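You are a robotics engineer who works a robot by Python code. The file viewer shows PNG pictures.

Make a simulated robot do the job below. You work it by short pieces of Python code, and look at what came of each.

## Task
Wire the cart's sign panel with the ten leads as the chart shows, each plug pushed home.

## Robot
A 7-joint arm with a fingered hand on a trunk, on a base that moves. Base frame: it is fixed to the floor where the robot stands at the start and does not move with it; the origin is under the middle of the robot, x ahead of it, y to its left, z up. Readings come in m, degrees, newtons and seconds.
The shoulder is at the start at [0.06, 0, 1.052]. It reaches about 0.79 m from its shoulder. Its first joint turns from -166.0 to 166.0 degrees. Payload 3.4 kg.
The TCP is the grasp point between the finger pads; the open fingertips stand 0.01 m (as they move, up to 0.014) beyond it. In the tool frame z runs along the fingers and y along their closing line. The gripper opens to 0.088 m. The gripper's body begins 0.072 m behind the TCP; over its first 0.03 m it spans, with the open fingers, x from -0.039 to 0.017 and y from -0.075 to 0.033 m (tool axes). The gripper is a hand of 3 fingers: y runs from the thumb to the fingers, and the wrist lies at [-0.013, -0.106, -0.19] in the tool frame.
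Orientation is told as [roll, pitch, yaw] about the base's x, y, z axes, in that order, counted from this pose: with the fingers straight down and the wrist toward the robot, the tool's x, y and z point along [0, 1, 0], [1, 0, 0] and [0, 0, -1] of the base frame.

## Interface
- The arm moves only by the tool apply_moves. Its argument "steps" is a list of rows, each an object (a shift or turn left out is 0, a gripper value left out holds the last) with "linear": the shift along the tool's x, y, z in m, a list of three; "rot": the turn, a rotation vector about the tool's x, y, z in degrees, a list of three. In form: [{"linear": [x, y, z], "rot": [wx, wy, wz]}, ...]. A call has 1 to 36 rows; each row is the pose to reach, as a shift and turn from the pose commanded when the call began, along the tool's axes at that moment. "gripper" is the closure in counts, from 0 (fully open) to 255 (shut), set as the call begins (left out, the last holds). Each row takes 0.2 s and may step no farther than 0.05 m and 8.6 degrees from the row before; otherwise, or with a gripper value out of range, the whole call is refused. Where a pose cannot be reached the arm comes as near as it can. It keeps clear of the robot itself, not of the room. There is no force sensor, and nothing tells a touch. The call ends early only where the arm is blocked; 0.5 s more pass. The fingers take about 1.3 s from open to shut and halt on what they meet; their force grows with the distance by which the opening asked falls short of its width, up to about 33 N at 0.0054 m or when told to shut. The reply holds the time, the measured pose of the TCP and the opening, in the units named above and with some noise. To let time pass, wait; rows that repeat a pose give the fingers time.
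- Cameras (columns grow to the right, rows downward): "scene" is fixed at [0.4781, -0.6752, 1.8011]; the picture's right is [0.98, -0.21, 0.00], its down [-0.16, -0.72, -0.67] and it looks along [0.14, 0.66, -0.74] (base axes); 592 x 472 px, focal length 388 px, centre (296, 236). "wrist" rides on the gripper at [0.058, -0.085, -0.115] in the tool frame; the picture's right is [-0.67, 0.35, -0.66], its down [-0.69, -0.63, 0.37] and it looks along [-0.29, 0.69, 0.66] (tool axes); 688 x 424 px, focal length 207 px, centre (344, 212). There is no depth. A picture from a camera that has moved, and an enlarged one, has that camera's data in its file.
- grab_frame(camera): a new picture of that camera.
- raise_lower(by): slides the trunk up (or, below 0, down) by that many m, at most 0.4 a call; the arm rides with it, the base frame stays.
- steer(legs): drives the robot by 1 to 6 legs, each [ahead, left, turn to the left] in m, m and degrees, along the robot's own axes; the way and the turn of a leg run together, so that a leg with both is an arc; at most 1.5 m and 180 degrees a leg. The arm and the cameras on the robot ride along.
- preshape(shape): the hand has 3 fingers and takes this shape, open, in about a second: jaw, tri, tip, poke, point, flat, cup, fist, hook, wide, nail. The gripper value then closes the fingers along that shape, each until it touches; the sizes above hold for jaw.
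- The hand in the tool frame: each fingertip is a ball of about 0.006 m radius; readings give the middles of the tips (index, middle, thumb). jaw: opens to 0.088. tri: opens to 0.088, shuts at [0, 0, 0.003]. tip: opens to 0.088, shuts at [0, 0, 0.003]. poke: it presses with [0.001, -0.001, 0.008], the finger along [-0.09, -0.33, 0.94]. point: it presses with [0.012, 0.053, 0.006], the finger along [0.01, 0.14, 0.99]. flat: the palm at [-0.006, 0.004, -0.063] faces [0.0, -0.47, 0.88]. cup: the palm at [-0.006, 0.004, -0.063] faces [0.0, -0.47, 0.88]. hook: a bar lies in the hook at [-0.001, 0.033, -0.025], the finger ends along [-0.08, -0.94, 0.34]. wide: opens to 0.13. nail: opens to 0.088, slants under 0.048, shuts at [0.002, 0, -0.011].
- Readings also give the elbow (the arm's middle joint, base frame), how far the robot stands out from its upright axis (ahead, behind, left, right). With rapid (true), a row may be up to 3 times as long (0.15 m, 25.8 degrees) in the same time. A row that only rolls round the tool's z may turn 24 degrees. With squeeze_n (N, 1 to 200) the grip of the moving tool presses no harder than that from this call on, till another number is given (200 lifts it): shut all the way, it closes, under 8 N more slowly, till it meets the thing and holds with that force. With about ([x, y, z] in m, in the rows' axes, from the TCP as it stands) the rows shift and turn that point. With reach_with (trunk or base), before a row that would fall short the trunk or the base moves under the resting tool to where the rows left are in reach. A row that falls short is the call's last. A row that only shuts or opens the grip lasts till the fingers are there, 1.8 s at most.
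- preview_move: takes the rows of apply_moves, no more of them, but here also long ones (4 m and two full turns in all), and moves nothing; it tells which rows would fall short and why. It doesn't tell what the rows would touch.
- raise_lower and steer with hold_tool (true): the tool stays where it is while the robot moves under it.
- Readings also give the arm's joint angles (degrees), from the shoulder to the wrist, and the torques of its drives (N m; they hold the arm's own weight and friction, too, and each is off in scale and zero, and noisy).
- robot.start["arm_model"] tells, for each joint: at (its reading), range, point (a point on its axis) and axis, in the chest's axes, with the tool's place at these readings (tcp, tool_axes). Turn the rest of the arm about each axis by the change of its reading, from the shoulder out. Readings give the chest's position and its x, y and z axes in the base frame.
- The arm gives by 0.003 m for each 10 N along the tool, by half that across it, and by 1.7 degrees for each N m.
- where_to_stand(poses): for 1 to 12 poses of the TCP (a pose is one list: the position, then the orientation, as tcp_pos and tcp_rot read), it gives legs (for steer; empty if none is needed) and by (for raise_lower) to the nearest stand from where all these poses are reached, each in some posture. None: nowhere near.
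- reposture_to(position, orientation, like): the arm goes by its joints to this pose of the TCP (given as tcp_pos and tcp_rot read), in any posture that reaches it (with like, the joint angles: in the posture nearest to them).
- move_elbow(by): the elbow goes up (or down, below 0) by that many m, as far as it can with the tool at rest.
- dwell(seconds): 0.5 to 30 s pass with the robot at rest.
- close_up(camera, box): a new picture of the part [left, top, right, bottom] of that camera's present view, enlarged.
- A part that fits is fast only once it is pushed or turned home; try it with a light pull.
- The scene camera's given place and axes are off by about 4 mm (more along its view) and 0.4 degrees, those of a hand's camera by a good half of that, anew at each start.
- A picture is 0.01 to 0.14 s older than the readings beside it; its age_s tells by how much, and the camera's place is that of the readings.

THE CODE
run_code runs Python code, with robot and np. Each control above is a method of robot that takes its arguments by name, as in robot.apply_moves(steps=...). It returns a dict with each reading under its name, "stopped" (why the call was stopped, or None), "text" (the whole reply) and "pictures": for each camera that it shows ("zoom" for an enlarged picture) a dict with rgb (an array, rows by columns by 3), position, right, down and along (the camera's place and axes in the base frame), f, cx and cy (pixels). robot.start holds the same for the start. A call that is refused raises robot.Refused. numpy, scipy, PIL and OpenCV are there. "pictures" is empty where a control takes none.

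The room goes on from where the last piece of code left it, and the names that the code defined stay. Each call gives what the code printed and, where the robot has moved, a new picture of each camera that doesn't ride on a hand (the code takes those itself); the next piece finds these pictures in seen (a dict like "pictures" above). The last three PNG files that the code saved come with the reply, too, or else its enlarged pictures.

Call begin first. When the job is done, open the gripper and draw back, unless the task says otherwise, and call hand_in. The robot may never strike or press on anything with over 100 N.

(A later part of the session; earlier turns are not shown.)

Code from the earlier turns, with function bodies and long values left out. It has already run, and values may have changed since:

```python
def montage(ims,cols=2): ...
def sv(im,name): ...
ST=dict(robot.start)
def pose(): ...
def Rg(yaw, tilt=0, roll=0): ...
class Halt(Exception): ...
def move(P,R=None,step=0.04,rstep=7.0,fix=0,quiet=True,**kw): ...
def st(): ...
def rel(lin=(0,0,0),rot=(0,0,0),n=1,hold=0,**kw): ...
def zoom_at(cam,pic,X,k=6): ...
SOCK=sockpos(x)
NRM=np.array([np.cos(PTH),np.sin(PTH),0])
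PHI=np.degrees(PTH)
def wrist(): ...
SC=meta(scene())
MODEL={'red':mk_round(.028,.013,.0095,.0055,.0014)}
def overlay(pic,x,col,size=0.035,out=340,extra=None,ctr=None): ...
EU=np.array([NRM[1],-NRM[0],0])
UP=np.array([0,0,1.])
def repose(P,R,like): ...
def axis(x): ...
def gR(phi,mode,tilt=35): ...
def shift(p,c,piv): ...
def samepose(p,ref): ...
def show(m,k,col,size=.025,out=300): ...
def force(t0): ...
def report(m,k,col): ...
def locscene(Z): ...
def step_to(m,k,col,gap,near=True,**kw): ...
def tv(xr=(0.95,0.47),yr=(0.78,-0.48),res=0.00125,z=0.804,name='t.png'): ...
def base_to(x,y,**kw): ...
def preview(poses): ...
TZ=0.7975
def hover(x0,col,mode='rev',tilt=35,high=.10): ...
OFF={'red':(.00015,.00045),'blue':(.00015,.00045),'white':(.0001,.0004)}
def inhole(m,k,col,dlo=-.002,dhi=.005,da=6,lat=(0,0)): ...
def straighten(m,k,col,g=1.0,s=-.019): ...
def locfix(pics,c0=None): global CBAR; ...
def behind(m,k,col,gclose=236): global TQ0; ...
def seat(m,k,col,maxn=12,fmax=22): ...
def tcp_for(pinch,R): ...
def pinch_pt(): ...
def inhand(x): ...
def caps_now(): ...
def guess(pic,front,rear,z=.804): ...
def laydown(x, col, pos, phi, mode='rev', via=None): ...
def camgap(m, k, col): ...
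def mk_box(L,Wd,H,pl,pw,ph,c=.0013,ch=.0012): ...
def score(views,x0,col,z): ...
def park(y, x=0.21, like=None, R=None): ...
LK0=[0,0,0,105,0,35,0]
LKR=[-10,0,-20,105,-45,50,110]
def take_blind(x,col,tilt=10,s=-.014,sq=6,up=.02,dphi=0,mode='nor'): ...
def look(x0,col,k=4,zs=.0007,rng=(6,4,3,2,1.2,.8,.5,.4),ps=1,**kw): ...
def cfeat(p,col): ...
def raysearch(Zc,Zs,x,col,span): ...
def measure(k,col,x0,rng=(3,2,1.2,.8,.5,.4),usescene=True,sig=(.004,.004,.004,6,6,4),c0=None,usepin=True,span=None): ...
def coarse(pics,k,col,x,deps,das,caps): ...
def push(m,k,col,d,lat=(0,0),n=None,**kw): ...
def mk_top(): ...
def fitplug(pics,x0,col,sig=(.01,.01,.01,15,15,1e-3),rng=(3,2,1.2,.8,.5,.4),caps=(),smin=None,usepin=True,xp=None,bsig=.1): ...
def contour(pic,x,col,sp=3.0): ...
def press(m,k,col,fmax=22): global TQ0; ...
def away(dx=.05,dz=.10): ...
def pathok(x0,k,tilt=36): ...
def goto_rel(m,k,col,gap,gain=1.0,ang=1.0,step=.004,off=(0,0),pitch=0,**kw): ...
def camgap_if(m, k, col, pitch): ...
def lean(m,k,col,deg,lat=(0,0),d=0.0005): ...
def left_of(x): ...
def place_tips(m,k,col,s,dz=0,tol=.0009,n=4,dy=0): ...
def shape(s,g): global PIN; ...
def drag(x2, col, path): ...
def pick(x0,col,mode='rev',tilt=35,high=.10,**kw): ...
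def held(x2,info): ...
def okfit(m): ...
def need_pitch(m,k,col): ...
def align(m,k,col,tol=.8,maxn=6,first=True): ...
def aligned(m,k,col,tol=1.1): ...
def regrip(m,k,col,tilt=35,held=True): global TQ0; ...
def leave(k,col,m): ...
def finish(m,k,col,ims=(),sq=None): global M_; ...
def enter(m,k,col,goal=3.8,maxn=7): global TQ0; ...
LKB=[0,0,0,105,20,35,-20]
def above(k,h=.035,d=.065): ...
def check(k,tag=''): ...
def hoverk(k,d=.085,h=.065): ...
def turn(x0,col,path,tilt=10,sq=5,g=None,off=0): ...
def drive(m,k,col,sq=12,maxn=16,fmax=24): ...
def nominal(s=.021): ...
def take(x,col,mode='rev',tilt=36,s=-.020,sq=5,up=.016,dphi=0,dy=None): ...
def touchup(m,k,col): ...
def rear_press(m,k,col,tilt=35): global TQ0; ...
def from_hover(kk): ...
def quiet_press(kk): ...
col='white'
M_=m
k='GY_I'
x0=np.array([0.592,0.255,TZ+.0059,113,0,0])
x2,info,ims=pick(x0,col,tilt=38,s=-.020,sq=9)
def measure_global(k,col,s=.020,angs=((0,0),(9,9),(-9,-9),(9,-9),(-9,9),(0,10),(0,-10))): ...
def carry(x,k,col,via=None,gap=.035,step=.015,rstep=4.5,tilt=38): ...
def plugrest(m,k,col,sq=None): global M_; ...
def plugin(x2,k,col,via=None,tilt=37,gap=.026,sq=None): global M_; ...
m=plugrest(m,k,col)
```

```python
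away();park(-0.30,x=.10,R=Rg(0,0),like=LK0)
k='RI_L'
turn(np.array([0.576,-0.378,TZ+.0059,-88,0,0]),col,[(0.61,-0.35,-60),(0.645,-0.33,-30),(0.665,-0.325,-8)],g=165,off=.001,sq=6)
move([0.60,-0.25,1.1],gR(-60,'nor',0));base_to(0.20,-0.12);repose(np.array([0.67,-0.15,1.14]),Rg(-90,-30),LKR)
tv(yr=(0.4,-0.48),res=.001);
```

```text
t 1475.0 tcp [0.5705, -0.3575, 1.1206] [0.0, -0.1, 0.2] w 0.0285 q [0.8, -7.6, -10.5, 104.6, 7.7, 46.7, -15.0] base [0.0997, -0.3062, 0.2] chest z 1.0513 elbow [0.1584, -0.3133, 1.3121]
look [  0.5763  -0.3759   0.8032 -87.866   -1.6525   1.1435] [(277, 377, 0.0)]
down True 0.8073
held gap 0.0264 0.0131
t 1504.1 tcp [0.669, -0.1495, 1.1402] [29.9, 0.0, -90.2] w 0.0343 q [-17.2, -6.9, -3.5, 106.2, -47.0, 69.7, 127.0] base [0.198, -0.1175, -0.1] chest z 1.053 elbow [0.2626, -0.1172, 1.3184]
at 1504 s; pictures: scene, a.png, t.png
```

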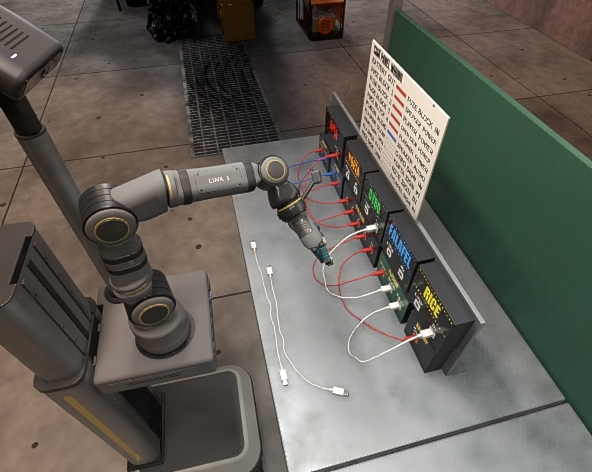

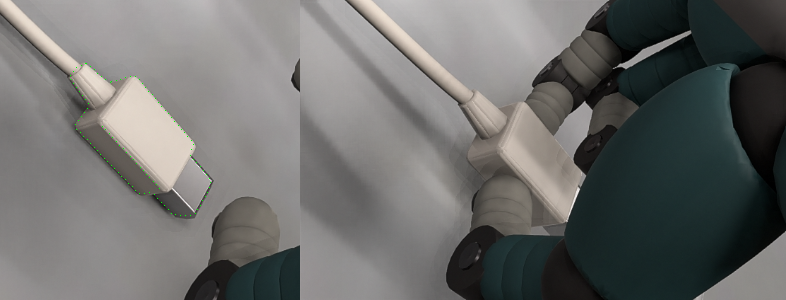

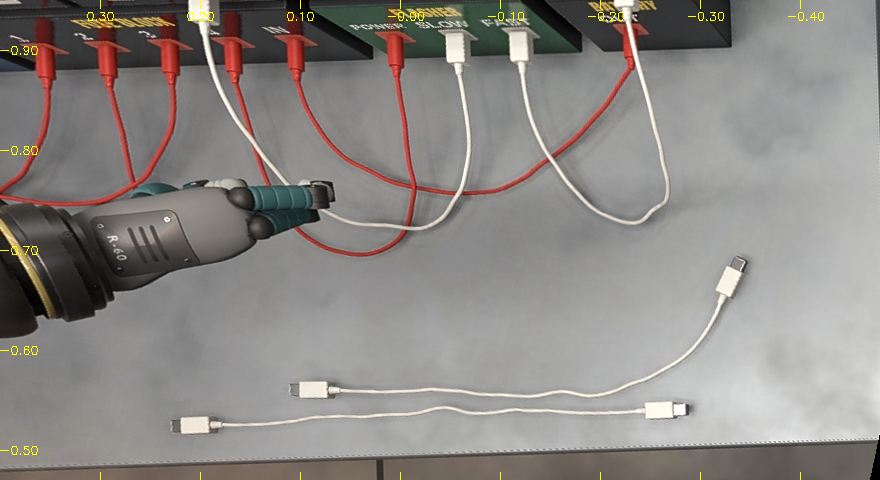

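```python
x0=np.array([0.681,-0.335,TZ+.0059,-27,0,0]);assert pathok(x0,k)
x2,info,ims=pick(x0,col,tilt=39,s=-.021,sq=10);sv(montage(ims,3),'b.png');assert held(x2,info)
m=plugin(x2,k,col,via=[(tcp_for([0.69,-0.28,0.91],gR(-15,'rev',38)),gR(-15,'rev',38)),(tcp_for([0.78,-0.22,0.96],gR(0,'rev',38)),gR(0,'rev',38))]);st()
```

```text
look [  0.6812  -0.3371   0.8031 -26.3448  -1.1335  -0.9047] [(249, 349, 0.02)]
down True 0.807 (array([20.7,  6. , -3.4]), array([-25.8,  -0.6,  -0.3])) [(243, 360, 0.02)]
lifted (array([18.6,  3.7, -1. ]), array([-33.9,  -3.1,   0.9])) [(214, 298, 0.03)] 0.0125
t 1520.8 rel [-25.8  -3.5  -1.2  -6.5   2.5  -1.2] [(196, 265), (128, 182)] loc 259 inhand [19.7  2.  -1. ]
t 1523.0 rel [-11.7  -0.6   0.9  -1.3   0.9   0.8] [(249, 269), (111, 163)] loc 179 inhand [19.3  2.8  0.1]
t 1524.1 rel [-2.9 -0.6  1.4 -2.9  2.3  2. ] [(169, 179), (48, 80)] loc 170 inhand [20.5  2.8 -1.2]
t 1524.8 rel [-1.7 -0.2  0.9 -3.   2.3  2.1] [(167, 178), (51, 82)] loc 158 inhand [21.9  2.2 -2.1]
t 1525.8 in [ 2.2  0.4  0.5 -2.   1.2  2.1] [(173, 227), (94, 261)] inhand [20.5  3.4 -0.8] F [-1.  0. -0.]
t 1526.8 in [ 3.1  0.1  0.5  0.4 -0.   2. ] [(168, 217), (90, 259)] inhand [19.2  2.2 -3.1] F [-2. -0. -1.]
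t 1527.4 in [ 3.5  0.2  0.3  1.1 -0.4  2. ] [(169, 204), (88, 260)] inhand [19.3  3.7 -4.2] F [-3. -1. -1.]
t 1528.0 in [ 5.6  0.2  0.5  1.4 -0.   2.1] [(185, 233), (83, 260)] inhand [19.2 -0.1 -2.7] F [-3. -1. -1.]
t 1528.9 in [6.7 0.3 0.3 1.1 0.9 2.5] [(160, 193), (83, 259)] inhand [19.8  1.7 -3.6] F [-2. -1.  0.]
t 1529.4 in [6.9 0.1 0.4 0.  0.1 2. ] [(164, 192), (87, 260)] inhand [19.   1.2 -3.2] F [-7. -1. -1.]
t 1530.0 in [8.  0.2 0.5 0.8 0.4 2. ] [(171, 211), (83, 260)] inhand [18.   2.3 -2.8] F [-9. -2. -2.]
t 1530.7 in [9.1 0.2 0.6 1.2 0.2 1.8] [(133, 189), (76, 259)] inhand [15.3  2.4 -1.2] F [-8. -3. -2.]
t 1531.4 in [12.   0.2  0.6 -0.4 -0.1  2.6] [(117, 165), (68, 259)] inhand [15.1  1.1 -2.7] F [-9. -2. -2.]
t 1532.1 in [12.5  0.2  0.7 -0.4 -0.4  3.4] [(118, 178), (63, 259)] inhand [15.3  2.8 -1.3] F [-13.  -1.  -3.]
t 1532.7 in [12.9  0.2  0.6 -0.9  0.   2.9] [(82, 144), (59, 260)] inhand [12.1  3.8 -3.2] F [-14.  -2.  -1.]
t 1538.2 in [12.1  0.3  0.7  0.2  2.3  0.6] [(210, 215), (116, 261)] inhand [ 37.6   1.9 -24.2] F [ 0. -0. -0.]
t 1538.2 tcp [0.8686, -0.212, 0.9625] [34.9, 1.4, -81.9] w 0.028 q [-25.3, 45.4, -39.9, 80.3, -14.2, 27.1, 109.1] base [0.198, -0.1175, -0.1] chest z 1.0533 elbow [0.4478, -0.0513, 1.218]
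at 1538 s; pictures: scene, b.png, a.png
```

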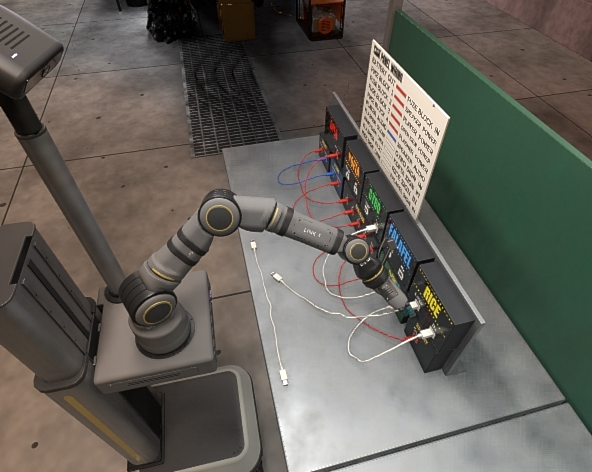

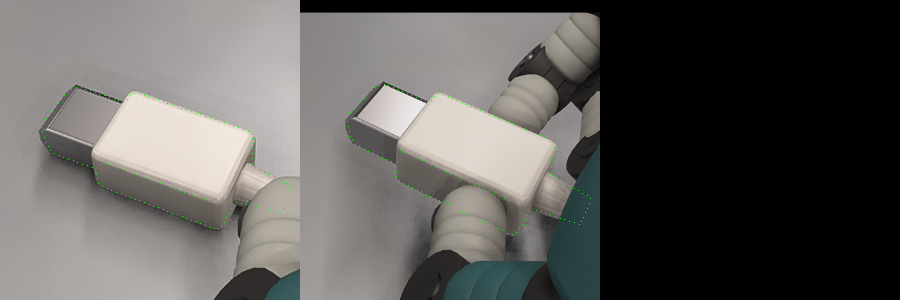

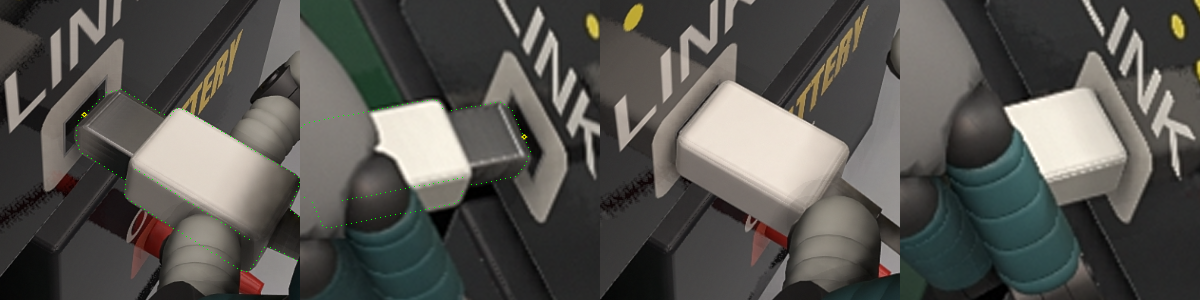

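```python
p,R=pose();move(p-0.025*NRM+0.04*UP,R,step=.02);shape('tip',190)
ims=quiet_press('RI_L');sv(montage(ims,2),'a.png')
shape('nail',152)
park(0.02,x=.18,R=Rg(0,-20),like=LKB)
move([0.64,0.14,1.2],Rg(0,-20))
tv(yr=(0.4,-0.45),res=.001);
```

```text
RI_L
t 1542.8 in [11.9  0.3  0.9  0.6  3.1 -0.7] [(224, 290), (200, 260)] inhand [ 69.6 -16.3 -50.7] F [ 1. -0. -0.]
t 1551.5 in [12.6  0.5  0.9  2.1  0.9 -0.6] [(231, 241), (150, 259)] inhand [33.  -1.2 -0.7] F [-12.  -1.   0.]
t 1552.6 in [12.9  0.5  0.5  1.1  0.5 -0.5] [(229, 241), (149, 259)] inhand [33.8 -1.  -1.3] F [-16.  -1.   0.]
t 1556.5 in [12.4  0.2  0.5 -0.1  0.4  0.3] [(239, 261), (146, 258)] inhand [ 40.   -2.1 -18.9] F [ 2. -0. -1.]
t 1568.2 tcp [0.6566, -0.033, 1.12] [19.9, 0.1, 0.1] w 0.035 q [-7.8, -2.5, -29.6, 102.1, 34.2, 54.2, -28.9] base [0.1863, 0.0176, 0.1] chest z 1.052 elbow [0.2633, 0.0042, 1.3149]
at 1570 s; pictures: scene, a.png, t.png
```

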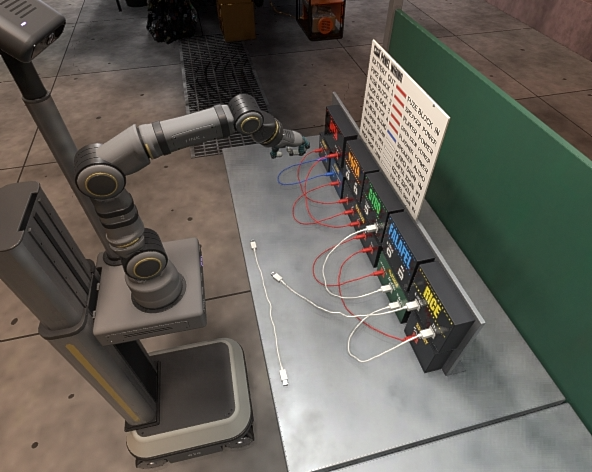

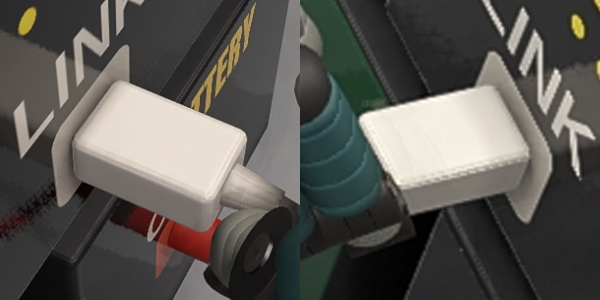

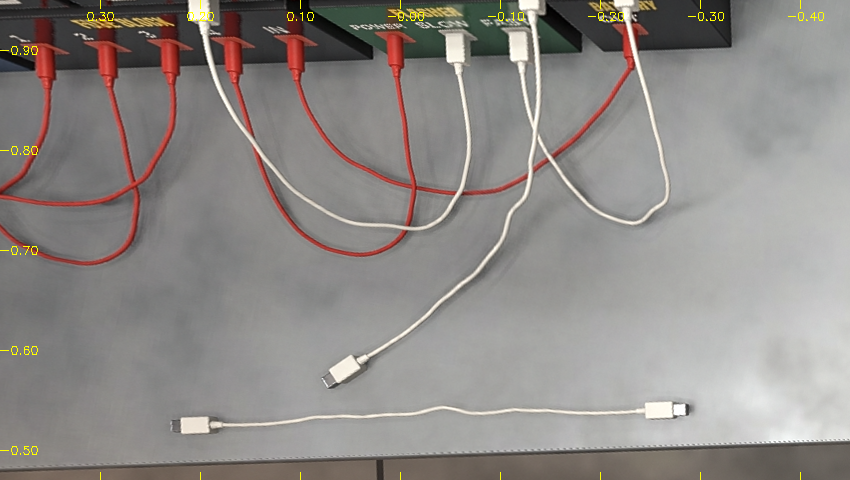

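```python
print(st())
tv(yr=(0.35,-0.35),res=.001)
```

```text
t 1569.7 tcp [0.6412, 0.1407, 1.1997] [19.9, -0.1, -0.2] w 0.035 q [-16.0, -9.5, -6.5, 94.8, 10.6, 54.7, 13.5] base [0.1863, 0.0175, 0.1] chest z 1.052 elbow [0.2324, 0.012, 1.3155]
None
at 1570 s; pictures: t.png
```

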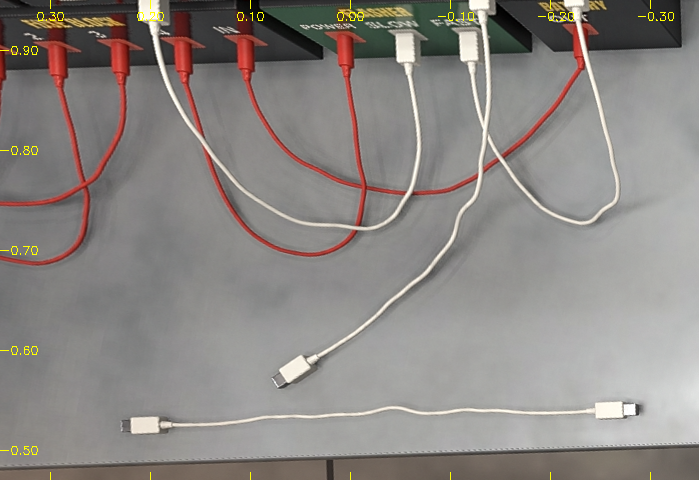

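```python
r=robot.close_up(camera='scene',box=[120,40,480,330])
from PIL import Image
Image.fromarray(r['pictures']['zoom']['rgb']).save('z.png')
print({k:np.round(v,4) for k,v in SOCK.items()})
k='FA_I';col='white';x0=np.array([0.573,0.066,TZ+.0059,122,0,0]); print(pathok(x0,k))
```

```text
{'SPK_P': array([0.8725, 0.6302, 0.8474]), 'SPK_A': array([0.8745, 0.5703, 0.8474]), 'PLY_A': array([0.8778, 0.4704, 0.8474]), 'PLY_P': array([0.8798, 0.4111, 0.8474]), 'F1': array([0.8832, 0.3097, 0.8474]), 'F2': array([0.8852, 0.2498, 0.8474]), 'F3': array([0.8872, 0.19  , 0.8474]), 'F4': array([0.8892, 0.1306, 0.8474]), 'F_IN': array([0.8912, 0.0706, 0.8474]), 'FL_P': array([ 0.8944, -0.0244,  0.8474]), 'FL_S': array([ 0.8964, -0.0844,  0.8474]), 'FL_F': array([ 0.8984, -0.1445,  0.8474]), 'BAT': array([ 0.902 , -0.2499,  0.8474]), 'OPEN': array([0.8781, 0.4503, 0.9475]), 'KO_L': array([0.8821, 0.3309, 0.9475]), 'KO_I': array([0.8848, 0.2507, 0.9475]), 'GY_L': array([0.8882, 0.1503, 0.9475]), 'GY_I': array([0.8908, 0.0706, 0.9475]), 'FA_L': array([ 0.8942, -0.0293,  0.9475]), 'FA_I': array([ 0.8969, -0.1093,  0.9475]), 'RI_L': array([ 0.9002, -0.2094,  0.9475]), 'RI_I': array([ 0.9029, -0.2897,  0.9475])}
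True
at 1570 s; pictures: scene, z.png
```

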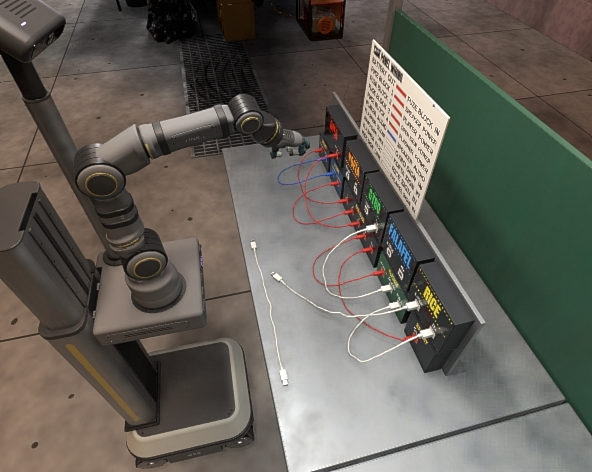

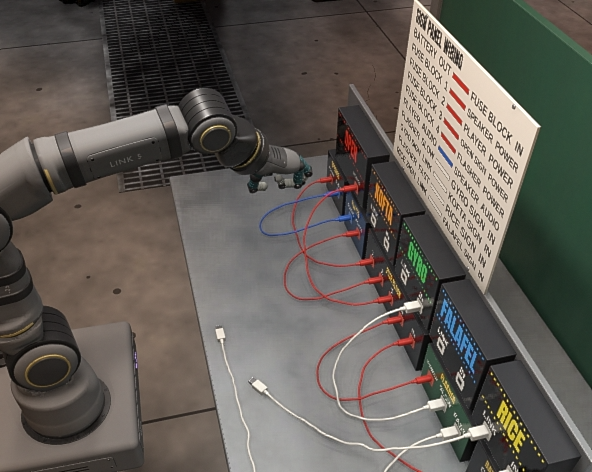

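```python
k='FA_I';col='white';x0=np.array([0.573,0.066,TZ+.0059,122,0,0])
x2,info,ims=pick(x0,col,tilt=39,s=-.021,sq=10)
print(held(x2,info),st())
sv(montage(ims),'a.png')
```

```text
look [  0.5732   0.068    0.803  123.6364  -0.6529  -1.5117] [(281, 351, 0.07)]
down True 0.8074 (array([20.7,  7.1, -3.7]), array([124.5,   0.1,  -0.5])) [(251, 352, 0.14)]
lifted (array([20.1,  7.1, -1.9]), array([123. ,  -2.5,  -1.3])) [(234, 316, 0.11)] 0.013
t 1581.0 tcp [0.5867, 0.0598, 0.812] [39.0, -0.5, 33.7] w 0.013 q [0.6, 45.0, -22.1, 115.0, 81.4, 69.1, -103.1] base [0.1863, 0.0176, 0.1] chest z 1.0522 elbow [0.4466, 0.0039, 1.2146]
True None
at 1581 s; pictures: scene, a.png
```

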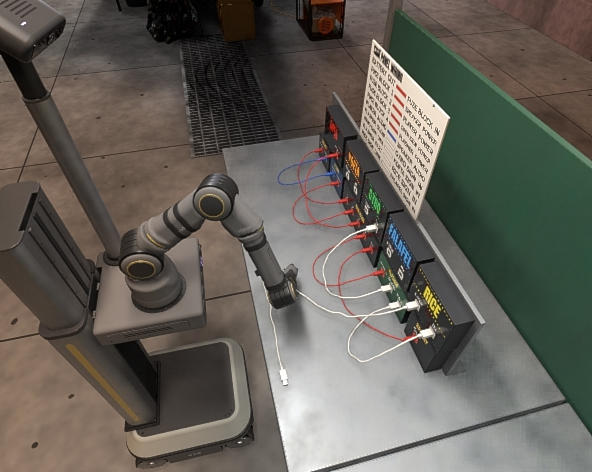

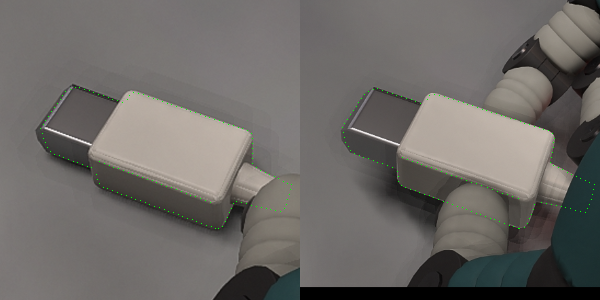

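```python
m=plugin(x2,k,col,via=[(tcp_for([0.65,0.0,0.88],gR(80,'rev',38)),gR(80,'rev',38)),(tcp_for([0.77,-0.09,0.96],gR(25,'rev',38)),gR(25,'rev',38))])
st()
```

```text
t 1588.1 rel [-27.8   1.    3.    0.8   8.1   1.7] [(212, 258), (102, 169)] loc 391 inhand [20.3  3.5  0.9]
t 1589.7 rel [-11.7   1.    0.3   0.5   0.7   0.6] [(248, 259), (121, 154)] loc 268 inhand [19.8  4.  -2.5]
t 1590.6 rel [-3.2  0.3  0.6  0.5  1.1  0.6] [(166, 166), (54, 76)] loc 252 inhand [19.4  5.3 -2.5]
t 1591.4 in [ 2.8 -0.2 -0.2  0.  -1.6 -0.1] [(154, 215), (97, 242)] inhand [19.9  4.4 -2.8] F [-1. -0. -1.]
t 1592.5 in [ 5.6 -0.8 -1.3 -2.1 -4.1  0. ] [(142, 215), (105, 239)] inhand [20.   4.  -3.4] F [-1. -2. -1.]
t 1593.3 in [ 5.9 -0.7 -1.2 -1.  -3.5 -0.1] [(146, 228), (100, 237)] inhand [20.7  2.6 -2.5] F [-4. -0. -0.]
t 1594.0 in [ 4.5 -0.4 -0.5 -0.  -1.7 -0.8] [(169, 231), (92, 242)] inhand [19.4  2.3 -2.1] F [-3. -1. -1.]
t 1594.6 in [ 4.5 -0.3 -0.5 -0.3 -1.3 -0.6] [(170, 229), (93, 242)] inhand [19.4  2.3 -2.1] F [-4. -0. -1.]
t 1595.3 in [ 6.9 -0.7 -0.5 -1.2 -1.6 -0.5] [(162, 226), (83, 241)] inhand [20.   3.6 -2.2] F [-6. -0.  0.]
t 1596.0 in [ 8.5 -0.7 -1.2 -0.6 -3.4 -1. ] [(149, 212), (90, 237)] inhand [20.1  3.2 -4.5] F [-9. -1. -1.]
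t 1596.6 in [ 8.2 -0.5 -0.2  1.3 -1.2 -1.5] [(144, 209), (82, 240)] inhand [17.5  3.8 -1.5] F [-12.  -2.  -0.]
t 1597.1 in [ 8.5  0.   0.   1.5 -0.6 -1.8] [(133, 212), (75, 240)] inhand [16.6  3.2 -2.4] F [-13.  -2.  -0.]
t 1598.0 in [ 9.9  2.4  3.4  5.4  6.7 -1.5] [(92, 160), (72, 244)] inhand [13.1  3.4 -0.5] F [-12.  -3.   0.]
regrip
t 1602.2 in [10.6  0.6  1.1  2.4  3.4 -0.9] [(215, 260), (123, 241)] inhand [22.9  6.1  4. ] F [ 0. -0.  0.]
t 1603.0 in [10.4  0.5  1.   1.   3.1 -0.1] [(213, 262), (100, 241)] inhand [20.6  4.6  2.5] F [ 0. -1. -0.]
t 1603.8 in [10.4  0.7  1.2  0.8  3.6 -0.1] [(197, 249), (102, 243)] inhand [19.   5.3  0.4] F [ 2. -2. -1.]
t 1604.3 in [10.5  0.5  0.9  0.1  2.8 -0.4] [(198, 236), (108, 242)] inhand [21.7  7.5  1.6] F [ 1. -1. -1.]
t 1604.8 in [10.4  0.3  0.6 -0.7  2.1 -0.3] [(211, 248), (111, 242)] inhand [19.6  6.3 -0.2] F [ 1. -2. -0.]
t 1607.6 in [10.4  0.1  0.5 -1.1  1.7 -0.4] [(183, 214), (117, 242)] inhand [20.8  6.1  0.4] F [0. 0. 0.]
t 1608.4 in [10.6  0.1  0.4  0.   1.4 -0.2] [(201, 237), (116, 242)] inhand [22.2  4.   0.9] F [1. 1. 1.]
t 1609.0 in [10.6  0.6  0.9  2.2  3.2 -0.5] [(186, 226), (106, 241)] inhand [21.8  3.7  1.2] F [-5.  1.  1.]
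t 1609.5 in [10.8  0.5  0.9  2.7  2.7 -0.6] [(186, 222), (106, 241)] inhand [20.3  1.6 -0. ] F [-8. -1. -1.]
t 1610.0 in [12.3  1.   1.   3.6  2.6 -0.7] [(186, 228), (94, 242)] inhand [19.2  2.8 -0.1] F [-9. -3. -2.]
t 1610.4 in [12.4  1.4  1.8  4.7  4.3 -1.7] [(185, 224), (88, 240)] inhand [18.8  2.2 -0.2] F [-10.  -3.  -3.]
t 1611.1 in [12.7 -0.3 -0.2 -0.2 -2.3 -0.5] [(179, 229), (91, 239)] inhand [20.5  1.5  0.3] F [-13.  -4.  -4.]
t 1616.1 in [12.5  0.4  0.7  0.3  0.2  0. ] [(229, 257), (151, 242)] inhand [ 44.7   1.4 -22.7] F [ 2. -0.  1.]
t 1616.1 tcp [0.8587, -0.1132, 0.9629] [35.2, 0.3, -88.1] w 0.0295 q [-6.0, 44.0, -15.4, 73.4, 136.7, -36.5, -52.1] base [0.1863, 0.0176, 0.1] chest z 1.0514 elbow [0.4424, 0.0316, 1.2177]
at 1616 s; pictures: scene, a.png
```

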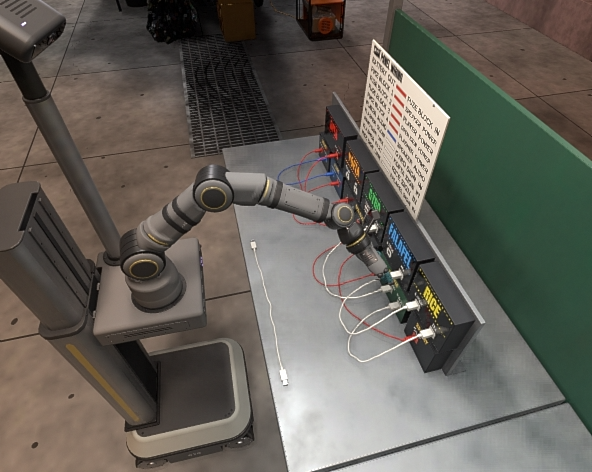

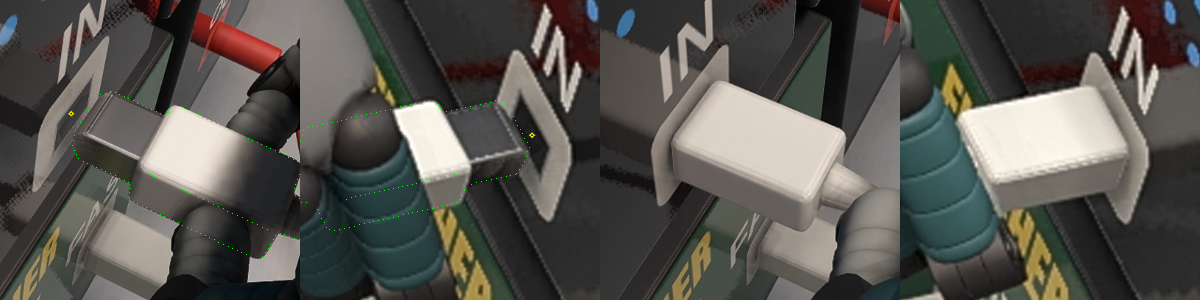

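```python
print(check(k))
```

```text
FA_I gap 0.7 [0.5 0.7 0.3 0.2 0. ] [(233, 257), (152, 242)]
(array([[[ 0,  0,  0],
        [ 0,  0,  0],
        [ 0,  0,  0],
        ...,
        [ 0,  0,  0],
        [ 0,  0,  0],
        [ 0,  0,  0]],

       [[ 0,  0,  0],
        [ 0,  0,  0],
        [ 0,  0,  0],
        ...,
        [ 0,  0,  0],
        [ 0,  0,  0],
        [ 0,  0,  0]],

       [[ 0,  0,  0],
        [ 0,  0,  0],
        [ 0,  0,  0],
        ...,
        [ 0,  0,  0],
        [ 0,  0,  0],
        [ 0,  0,  0]],

       ...,

       [[33, 45, 35],
        [32, 43, 33],
        [31, 42, 33],
        ...,
        [72, 70, 65],
        [69, 68, 63],
        [64, 63, 60]],

       [[32, 42, 32],
        [32, 41, 31],
        [34, 42, 32],
        ...,
        [73, 70, 66],
        [72, 70, 66],
        [68, 67, 63]],

       [[65, 71, 61],
        [72, 77, 67],
        [81, 86, 76],
        ...,
        [71, 68, 64],
        [70, 68, 64],
        [68, 66, 62]]], shape=(400, 200, 3), dtype=uint8), array([12.592 ,  0.4782,  0.6678,  0.3083,  0.1866,  0.0207]))
at 1616 s; pictures: 3646_zoom.png, 3647_zoom.png
```

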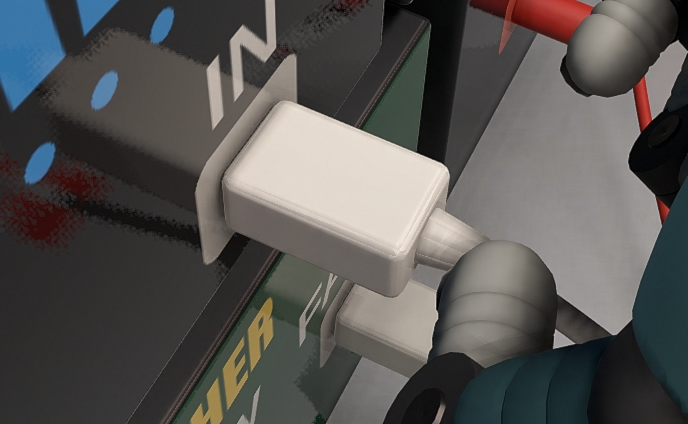

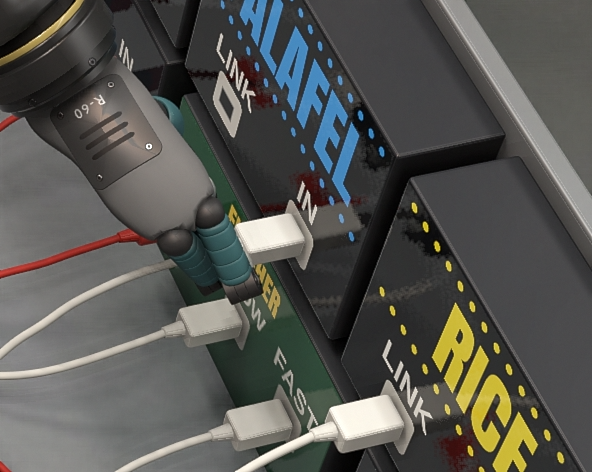

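```python
away()
p,R=pose();move([0.70,-0.05,1.12],R)
base_to(0.10,0.33)
st()
bx,by,_=ST['robot x, y, heading']
repose(np.array([bx+.47,by-.05,1.14]),Rg(0,-20),LKB)
tv(yr=(0.45,-0.35),res=.001)
k='KO_I';x0=np.array([0.525,0.217,TZ+.0059,91,0,0]);print(pathok(x0,k))
```

```text
t 1621.8 tcp [0.6134, 0.2595, 1.1215] [35.2, 0.4, -88.0] w 0.0295 q [-14.0, -1.0, -9.2, 105.4, 130.3, -54.9, -52.4] base [0.0937, 0.3324, 0.3] chest z 1.0522 elbow [0.1807, 0.3314, 1.3146]
t 1624.7 tcp [0.5636, 0.2816, 1.14] [19.9, -0.1, -0.3] w 0.0291 q [11.5, -3.8, -10.5, 100.2, 33.5, 57.0, -26.7] base [0.0938, 0.3323, 0.3] chest z 1.0517 elbow [0.1666, 0.3203, 1.3128]
PREVIEW: would fall short: row 12 (row 12: the arm is stretched; short by 0.029 m and 0.0 degrees; no clear posture reaches the last pose from here; it does with the base 0.1 m ahead and 0.0 to the left; with reach_with the robot looks for a place from which the rows are in reach)
fingertips at the last pose, as now bent (base frame): [[0.874, 0.232, 0.946], [0.849, 0.255, 0.964], [0.871, 0.274, 0.948]]
False
at 1625 s; pictures: scene, t.png
```

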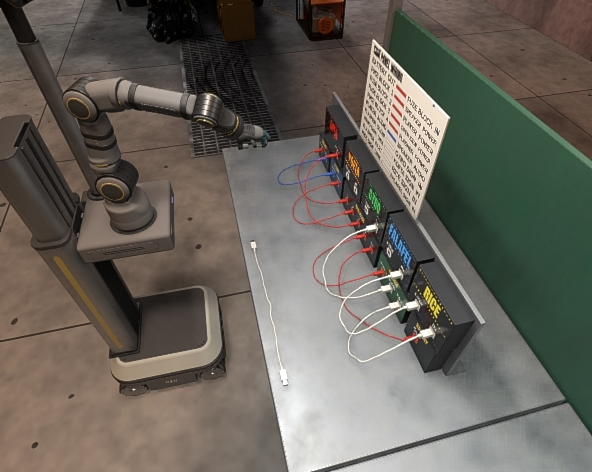

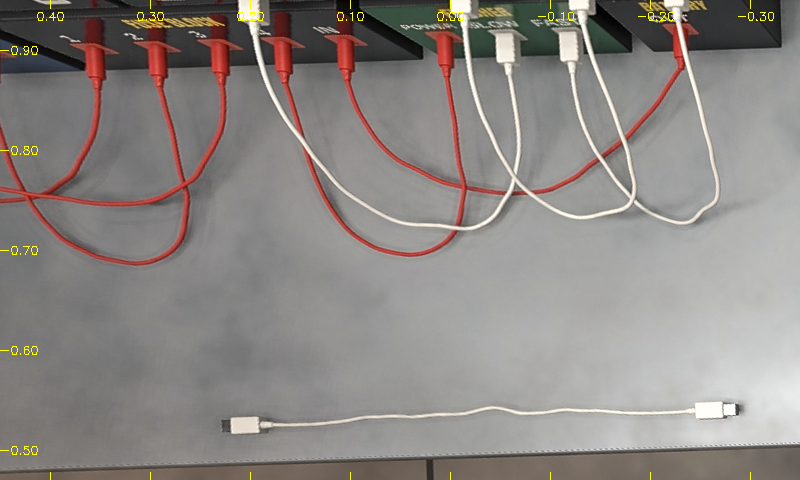

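```python
k='KO_I';col='white';x0=np.array([0.524,0.218,TZ+.0059,91,0,0])
x2,info,ims=pick(x0,col,tilt=39,s=-.021,sq=10)
print(held(x2,info),st())
sv(montage(ims),'a.png')
```

```text
look [ 0.5266  0.2188  0.8027 91.4645 -0.8097 -1.2735] [(273, 338, 0.1)]
down True 0.8059 (array([22.9,  6.1, -2.6]), array([92.1, -0.1, -0.7])) [(263, 361, 0.18)]
lifted (array([21.1,  4.2, -1.2]), array([85.5, -1.1,  1.8])) [(216, 311, 0.01)] 0.0133
t 1635.6 tcp [0.5318, 0.2031, 0.8121] [39.3, 0.1, 1.8] w 0.0133 q [31.7, 46.1, -13.1, 107.8, 81.8, 61.4, -94.3] base [0.0938, 0.3322, 0.3] chest z 1.0519 elbow [0.3258, 0.211, 1.208]
True None
at 1636 s; pictures: scene, a.png
```

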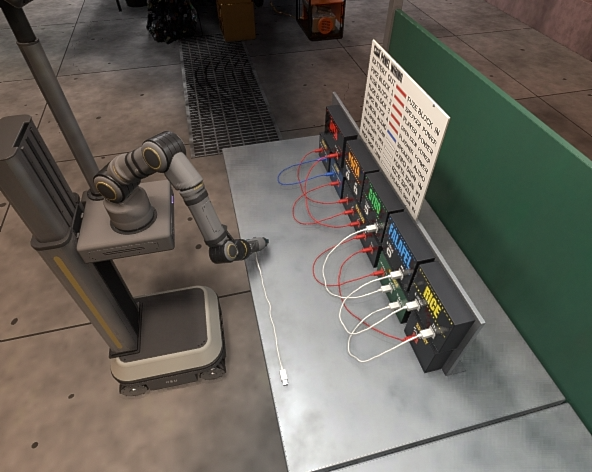

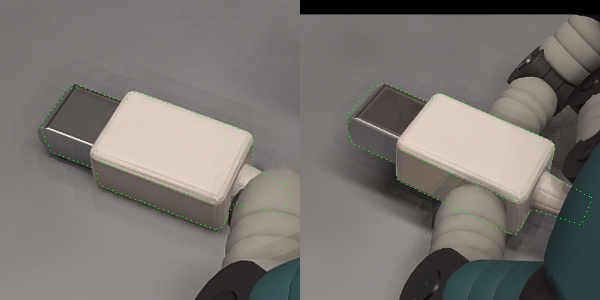

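```python
p,R=pose();move(p+[0.015,0,.04],R,step=.012)
base_to(0.205,0.35)
st()
x3,info,sd,Z=look(nominal(.021),col,5,zs=.001,ps=2,rng=(4,3,2,1.2,.8,.5,.4));print(inhand(x3),info)
tv(yr=(0.45,-0.35),res=.001)
sv(overlay(Z,x3,col,.03,300),'a.png')
```

```text
t 1638.4 tcp [0.6598, 0.2223, 0.8505] [39.3, 0.1, 1.8] w 0.0129 q [29.8, 40.5, -13.8, 107.1, 78.4, 62.0, -86.8] base [0.201, 0.3486, 0.5] chest z 1.0526 elbow [0.4304, 0.2443, 1.2263]
(array([21.5,  2.3, -1.2]), array([85.8,  1.1, -0.3])) [(215, 318, -0.0)]
at 1638 s; pictures: scene, t.png, a.png
```

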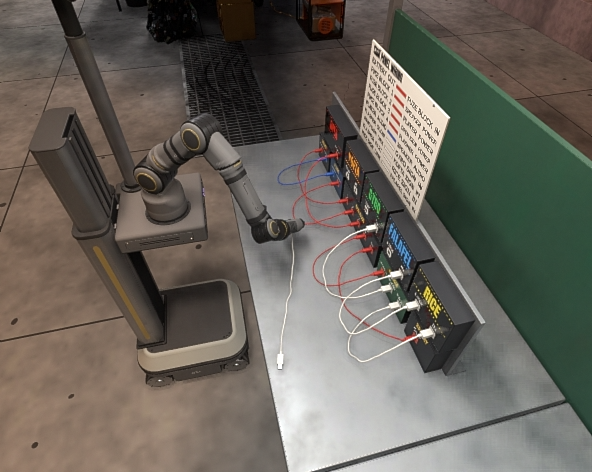

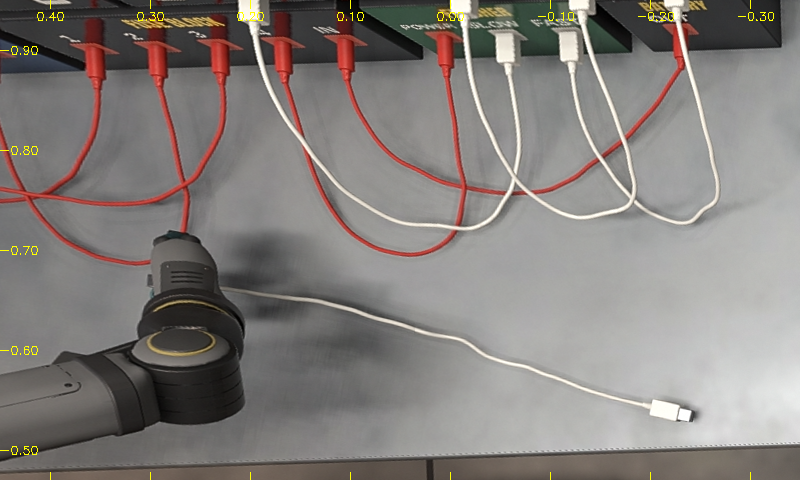

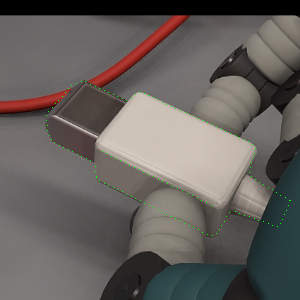

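```python
m=plugin(x3,k,col,via=[(tcp_for([0.69,0.30,0.90],gR(75,'rev',38)),gR(75,'rev',38)),(tcp_for([0.74,0.37,0.95],gR(55,'rev',38)),gR(55,'rev',38)),(tcp_for([0.78,0.29,0.96],gR(20,'rev',38)),gR(20,'rev',38))])
st()
```

```text
t 1644.5 rel [-28.8  -4.4   4.1  -5.8  10.9   3.7] [(210, 262), (100, 139)] loc 384 inhand [19.4  2.6  1.1]
t 1646.0 rel [-11.6   0.8   0.8  -0.6   1.8   1.1] [(222, 258), (81, 122)] loc 232 inhand [19.2  2.  -1.5]
t 1647.0 rel [-3.1  0.7  1.1 -0.3  2.5  1.2] [(167, 168), (37, 59)] loc 192 inhand [20.4  2.2 -1. ]
t 1647.8 rel [-1.4  0.4  0.5 -0.3  2.8  1.5] [(150, 151), (33, 61)] loc 179 inhand [20.7  3.1 -1.3]
t 1648.5 in [ 2.8  0.4  0.3 -0.   3.5  1.3] [(151, 199), (87, 199)] inhand [20.3  0.5 -0. ] F [-1. -0. -1.]
t 1649.0 in [2.5 0.7 0.5 0.5 1.5 1.2] [(177, 197), (69, 197)] inhand [20.7  3.3 -0.9] F [-0. -1. -2.]
t 1649.9 in [ 3.7  0.5  0.5  2.2 -0.5  0.8] [(149, 163), (62, 196)] inhand [20.2  1.6 -4.1] F [-3. -1. -1.]
t 1650.7 in [4.2 0.7 0.8 4.5 2.1 1. ] [(145, 160), (56, 195)] inhand [18.6  2.  -1.9] F [-3. -3. -2.]
t 1651.2 in [ 5.9  0.5  0.4  2.4 -0.8  1.2] [(169, 188), (56, 195)] inhand [20.   2.2 -1.7] F [-2. -4. -2.]
t 1652.0 in [ 6.4  0.4  0.7 -1.2  0.6  1.5] [(152, 163), (60, 197)] inhand [19.6  2.7 -3.5] F [-2. -2. -1.]
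t 1652.5 in [ 7.1  0.5  0.6 -0.4  0.5  1.8] [(144, 166), (54, 197)] inhand [18.8  2.6 -1.3] F [-5. -1. -1.]
t 1653.5 in [ 8.7  0.5  0.6  0.9 -0.4  1.8] [(144, 159), (55, 195)] inhand [17.4  2.  -2.1] F [-8. -1. -2.]
t 1654.2 in [11.5  0.5  0.6  1.2 -0.1  1.7] [(145, 166), (54, 195)] inhand [17.9  1.6 -3.6] F [-8. -2. -2.]
t 1654.7 in [12.8  0.5  0.6  0.8  1.   1.7] [(145, 168), (65, 197)] inhand [18.4  2.9 -3.1] F [-11.  -2.  -3.]
t 1655.2 in [12.9  0.5  0.3  0.3  1.2  1.3] [(122, 159), (61, 197)] inhand [15.6  1.7 -3.2] F [-15.  -1.  -2.]
t 1660.0 in [12.7  0.1  0.5 -0.1  0.8  2. ] [(243, 259), (92, 197)] inhand [ 40.4   3.5 -23.6] F [ 1. -0. -1.]
t 1660.0 tcp [0.8491, 0.2456, 0.9615] [27.3, -2.3, -82.6] w 0.0282 q [-13.2, 38.6, -20.1, 81.3, 140.0, -38.4, -60.8] base [0.2009, 0.3485, 0.5] chest z 1.0517 elbow [0.449, 0.3812, 1.233]
at 1660 s; pictures: scene, a.png
```

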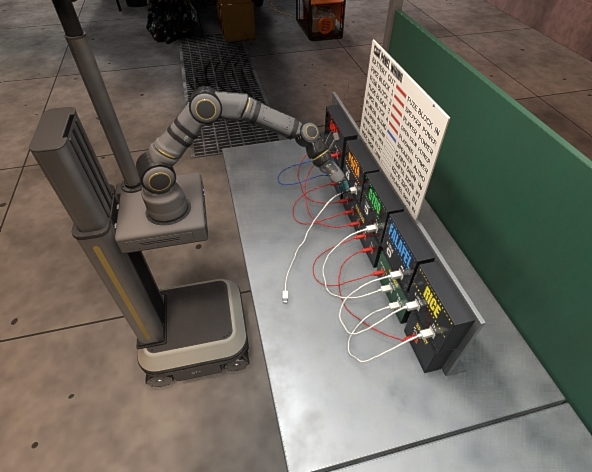

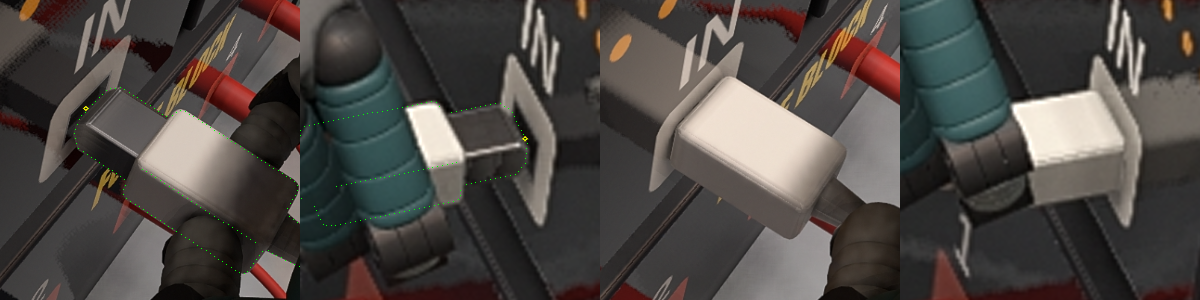

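```python
away()
p,R=pose();move([0.68,0.28,1.12],R)
base_to(0.12,0.10)
bx,by,_=ST['robot x, y, heading']
repose(np.array([bx+.47,by+.08,1.16]),Rg(0,0),LK0)
tv(yr=(0.45,-0.35),res=.001)
```

```text
t 1669.1 tcp [0.5903, 0.1829, 1.1602] [0.0, 0.0, 0.0] w 0.0282 q [-4.3, -7.4, 7.1, 97.0, -7.7, 54.2, 14.4] base [0.1204, 0.1029, 0.3] chest z 1.0513 elbow [0.1833, 0.1057, 1.3121]
at 1669 s; pictures: scene, t.png
```

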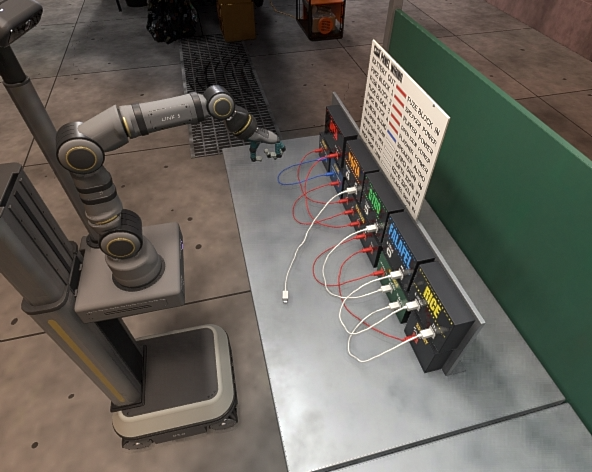

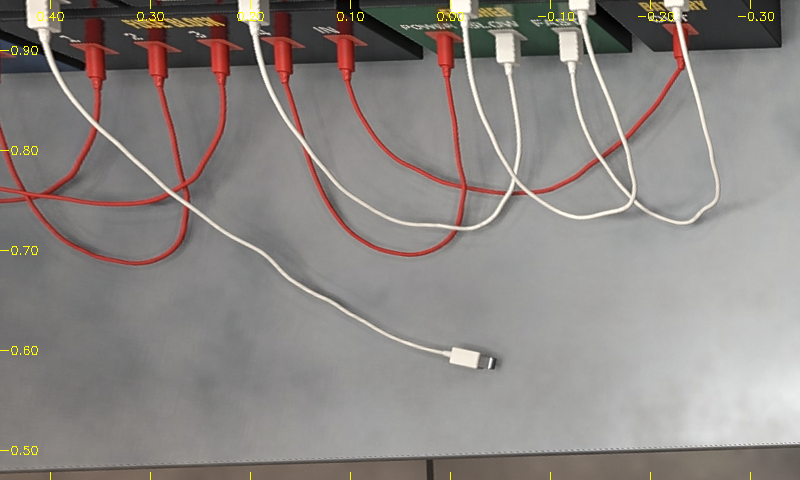

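```python
col='white';x0=np.array([0.59,-0.028,TZ+.0059,-100,0,0])
path=[(0.60,0.02,-78),(0.625,0.07,-42),(0.65,0.11,-8),(0.657,0.12,5)]
ok=preview([(x0[:3]+[0,0,.12],gR(-100,'nor',10)),(x0[:3]+[0,0,.01],gR(-100,'nor',10))]+[(np.array([a,b,TZ+.02]),gR(c,'nor',10)) for a,b,c in path]);print(ok)
assert ok
turn(x0,col,path,g=165,off=.001,sq=6)
st()
```

```text
True
look [   0.5882   -0.0288    0.8033 -103.2318    0.3344    0.8688] [(312, 377, 0.01)]
down True 0.8062
held gap 0.0267 0.0135
t 1694.4 tcp [0.6597, 0.1206, 0.8346] [-10.2, 0.0, 95.0] w 0.0372 q [12.5, 48.2, 2.0, 82.5, -136.5, -60.0, 44.7] base [0.1204, 0.1029, 0.3] chest z 1.0519 elbow [0.3936, 0.0566, 1.2009]
at 1694 s; pictures: scene, a.png
```

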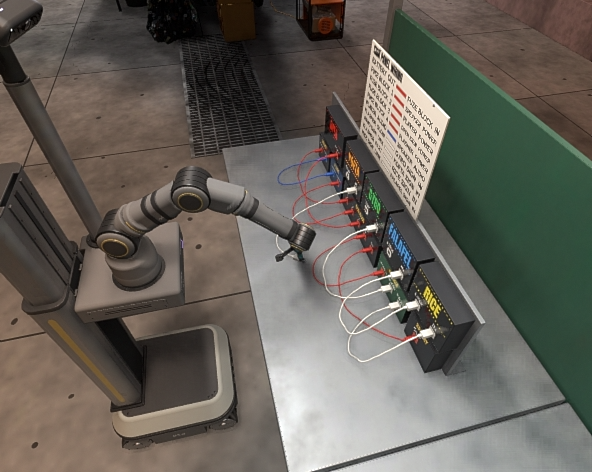

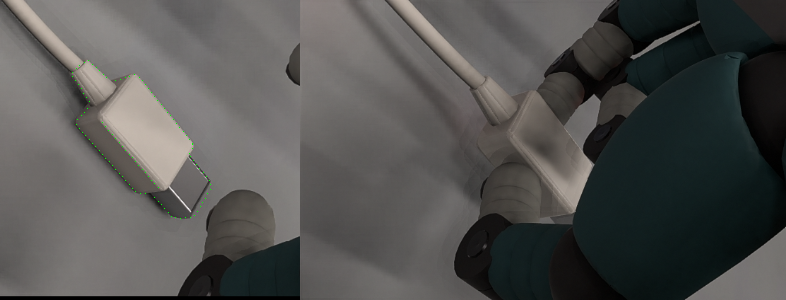

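```python
p,R=pose();move(p+[0,0,.08],R)
move([0.62,0.12,1.1],gR(-60,'nor',0))
base_to(0.21,0.29)
bx,by,_=ST['robot x, y, heading']
repose(np.array([bx+.47,by-.05,1.13]),Rg(-90,-30),LKR)
tv(yr=(0.45,-0.35),res=.001)
```

```text
t 1702.7 tcp [0.68, 0.2395, 1.1292] [29.9, -0.1, -90.1] w 0.0372 q [-17.8, -8.0, -7.3, 108.9, -47.9, 66.4, 126.3] base [0.2108, 0.2887, 0.5] chest z 1.0511 elbow [0.27, 0.2842, 1.3116]
at 1703 s; pictures: scene, t.png
```

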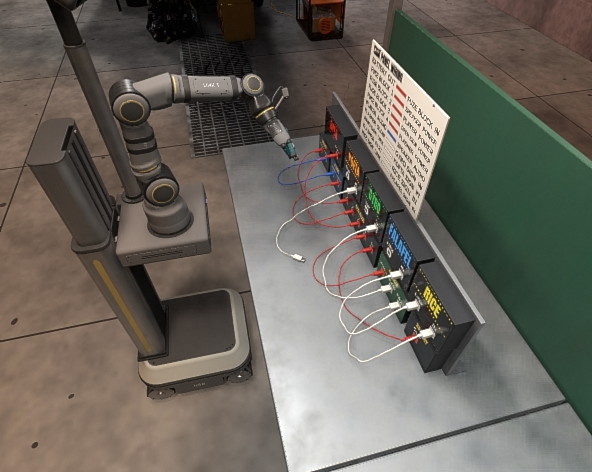

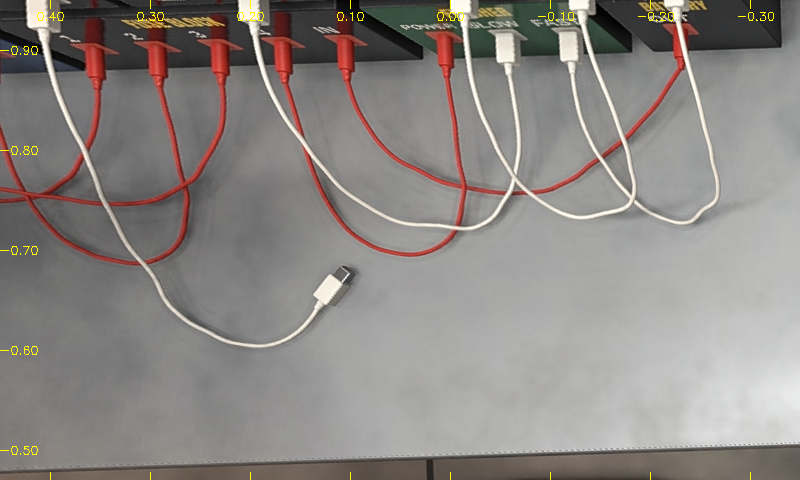

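```python
k='GY_L';col='white';x0=np.array([0.671,0.112,TZ+.0059,-35,0,0])
assert pathok(x0,k,tilt=39)
x2,info,ims=pick(x0,col,tilt=39,s=-.021,sq=10)
print(held(x2,info),st())
sv(montage(ims),'a.png')
```

```text
look [  0.671    0.1074   0.8036 -38.6177   0.5571   1.5174] [(291, 354, -0.05)]
down True 0.8069 (array([21.6,  6.7, -3.2]), array([-38.8,  -0.7,   1.7])) [(264, 355, 0.06)]
lifted (array([19.2,  1.8, -1.4]), array([-45.7,  -1.8,   2.3])) [(254, 324, -0.06)] 0.0117
t 1714.0 tcp [0.6556, 0.1118, 0.8116] [38.9, -0.1, -129.0] w 0.0117 q [-49.2, 65.8, -57.2, 115.6, -0.9, 26.8, 154.4] base [0.2108, 0.2887, 0.5] chest z 1.0492 elbow [0.4532, 0.4579, 1.1399]
True None
at 1714 s; pictures: scene, a.png
```

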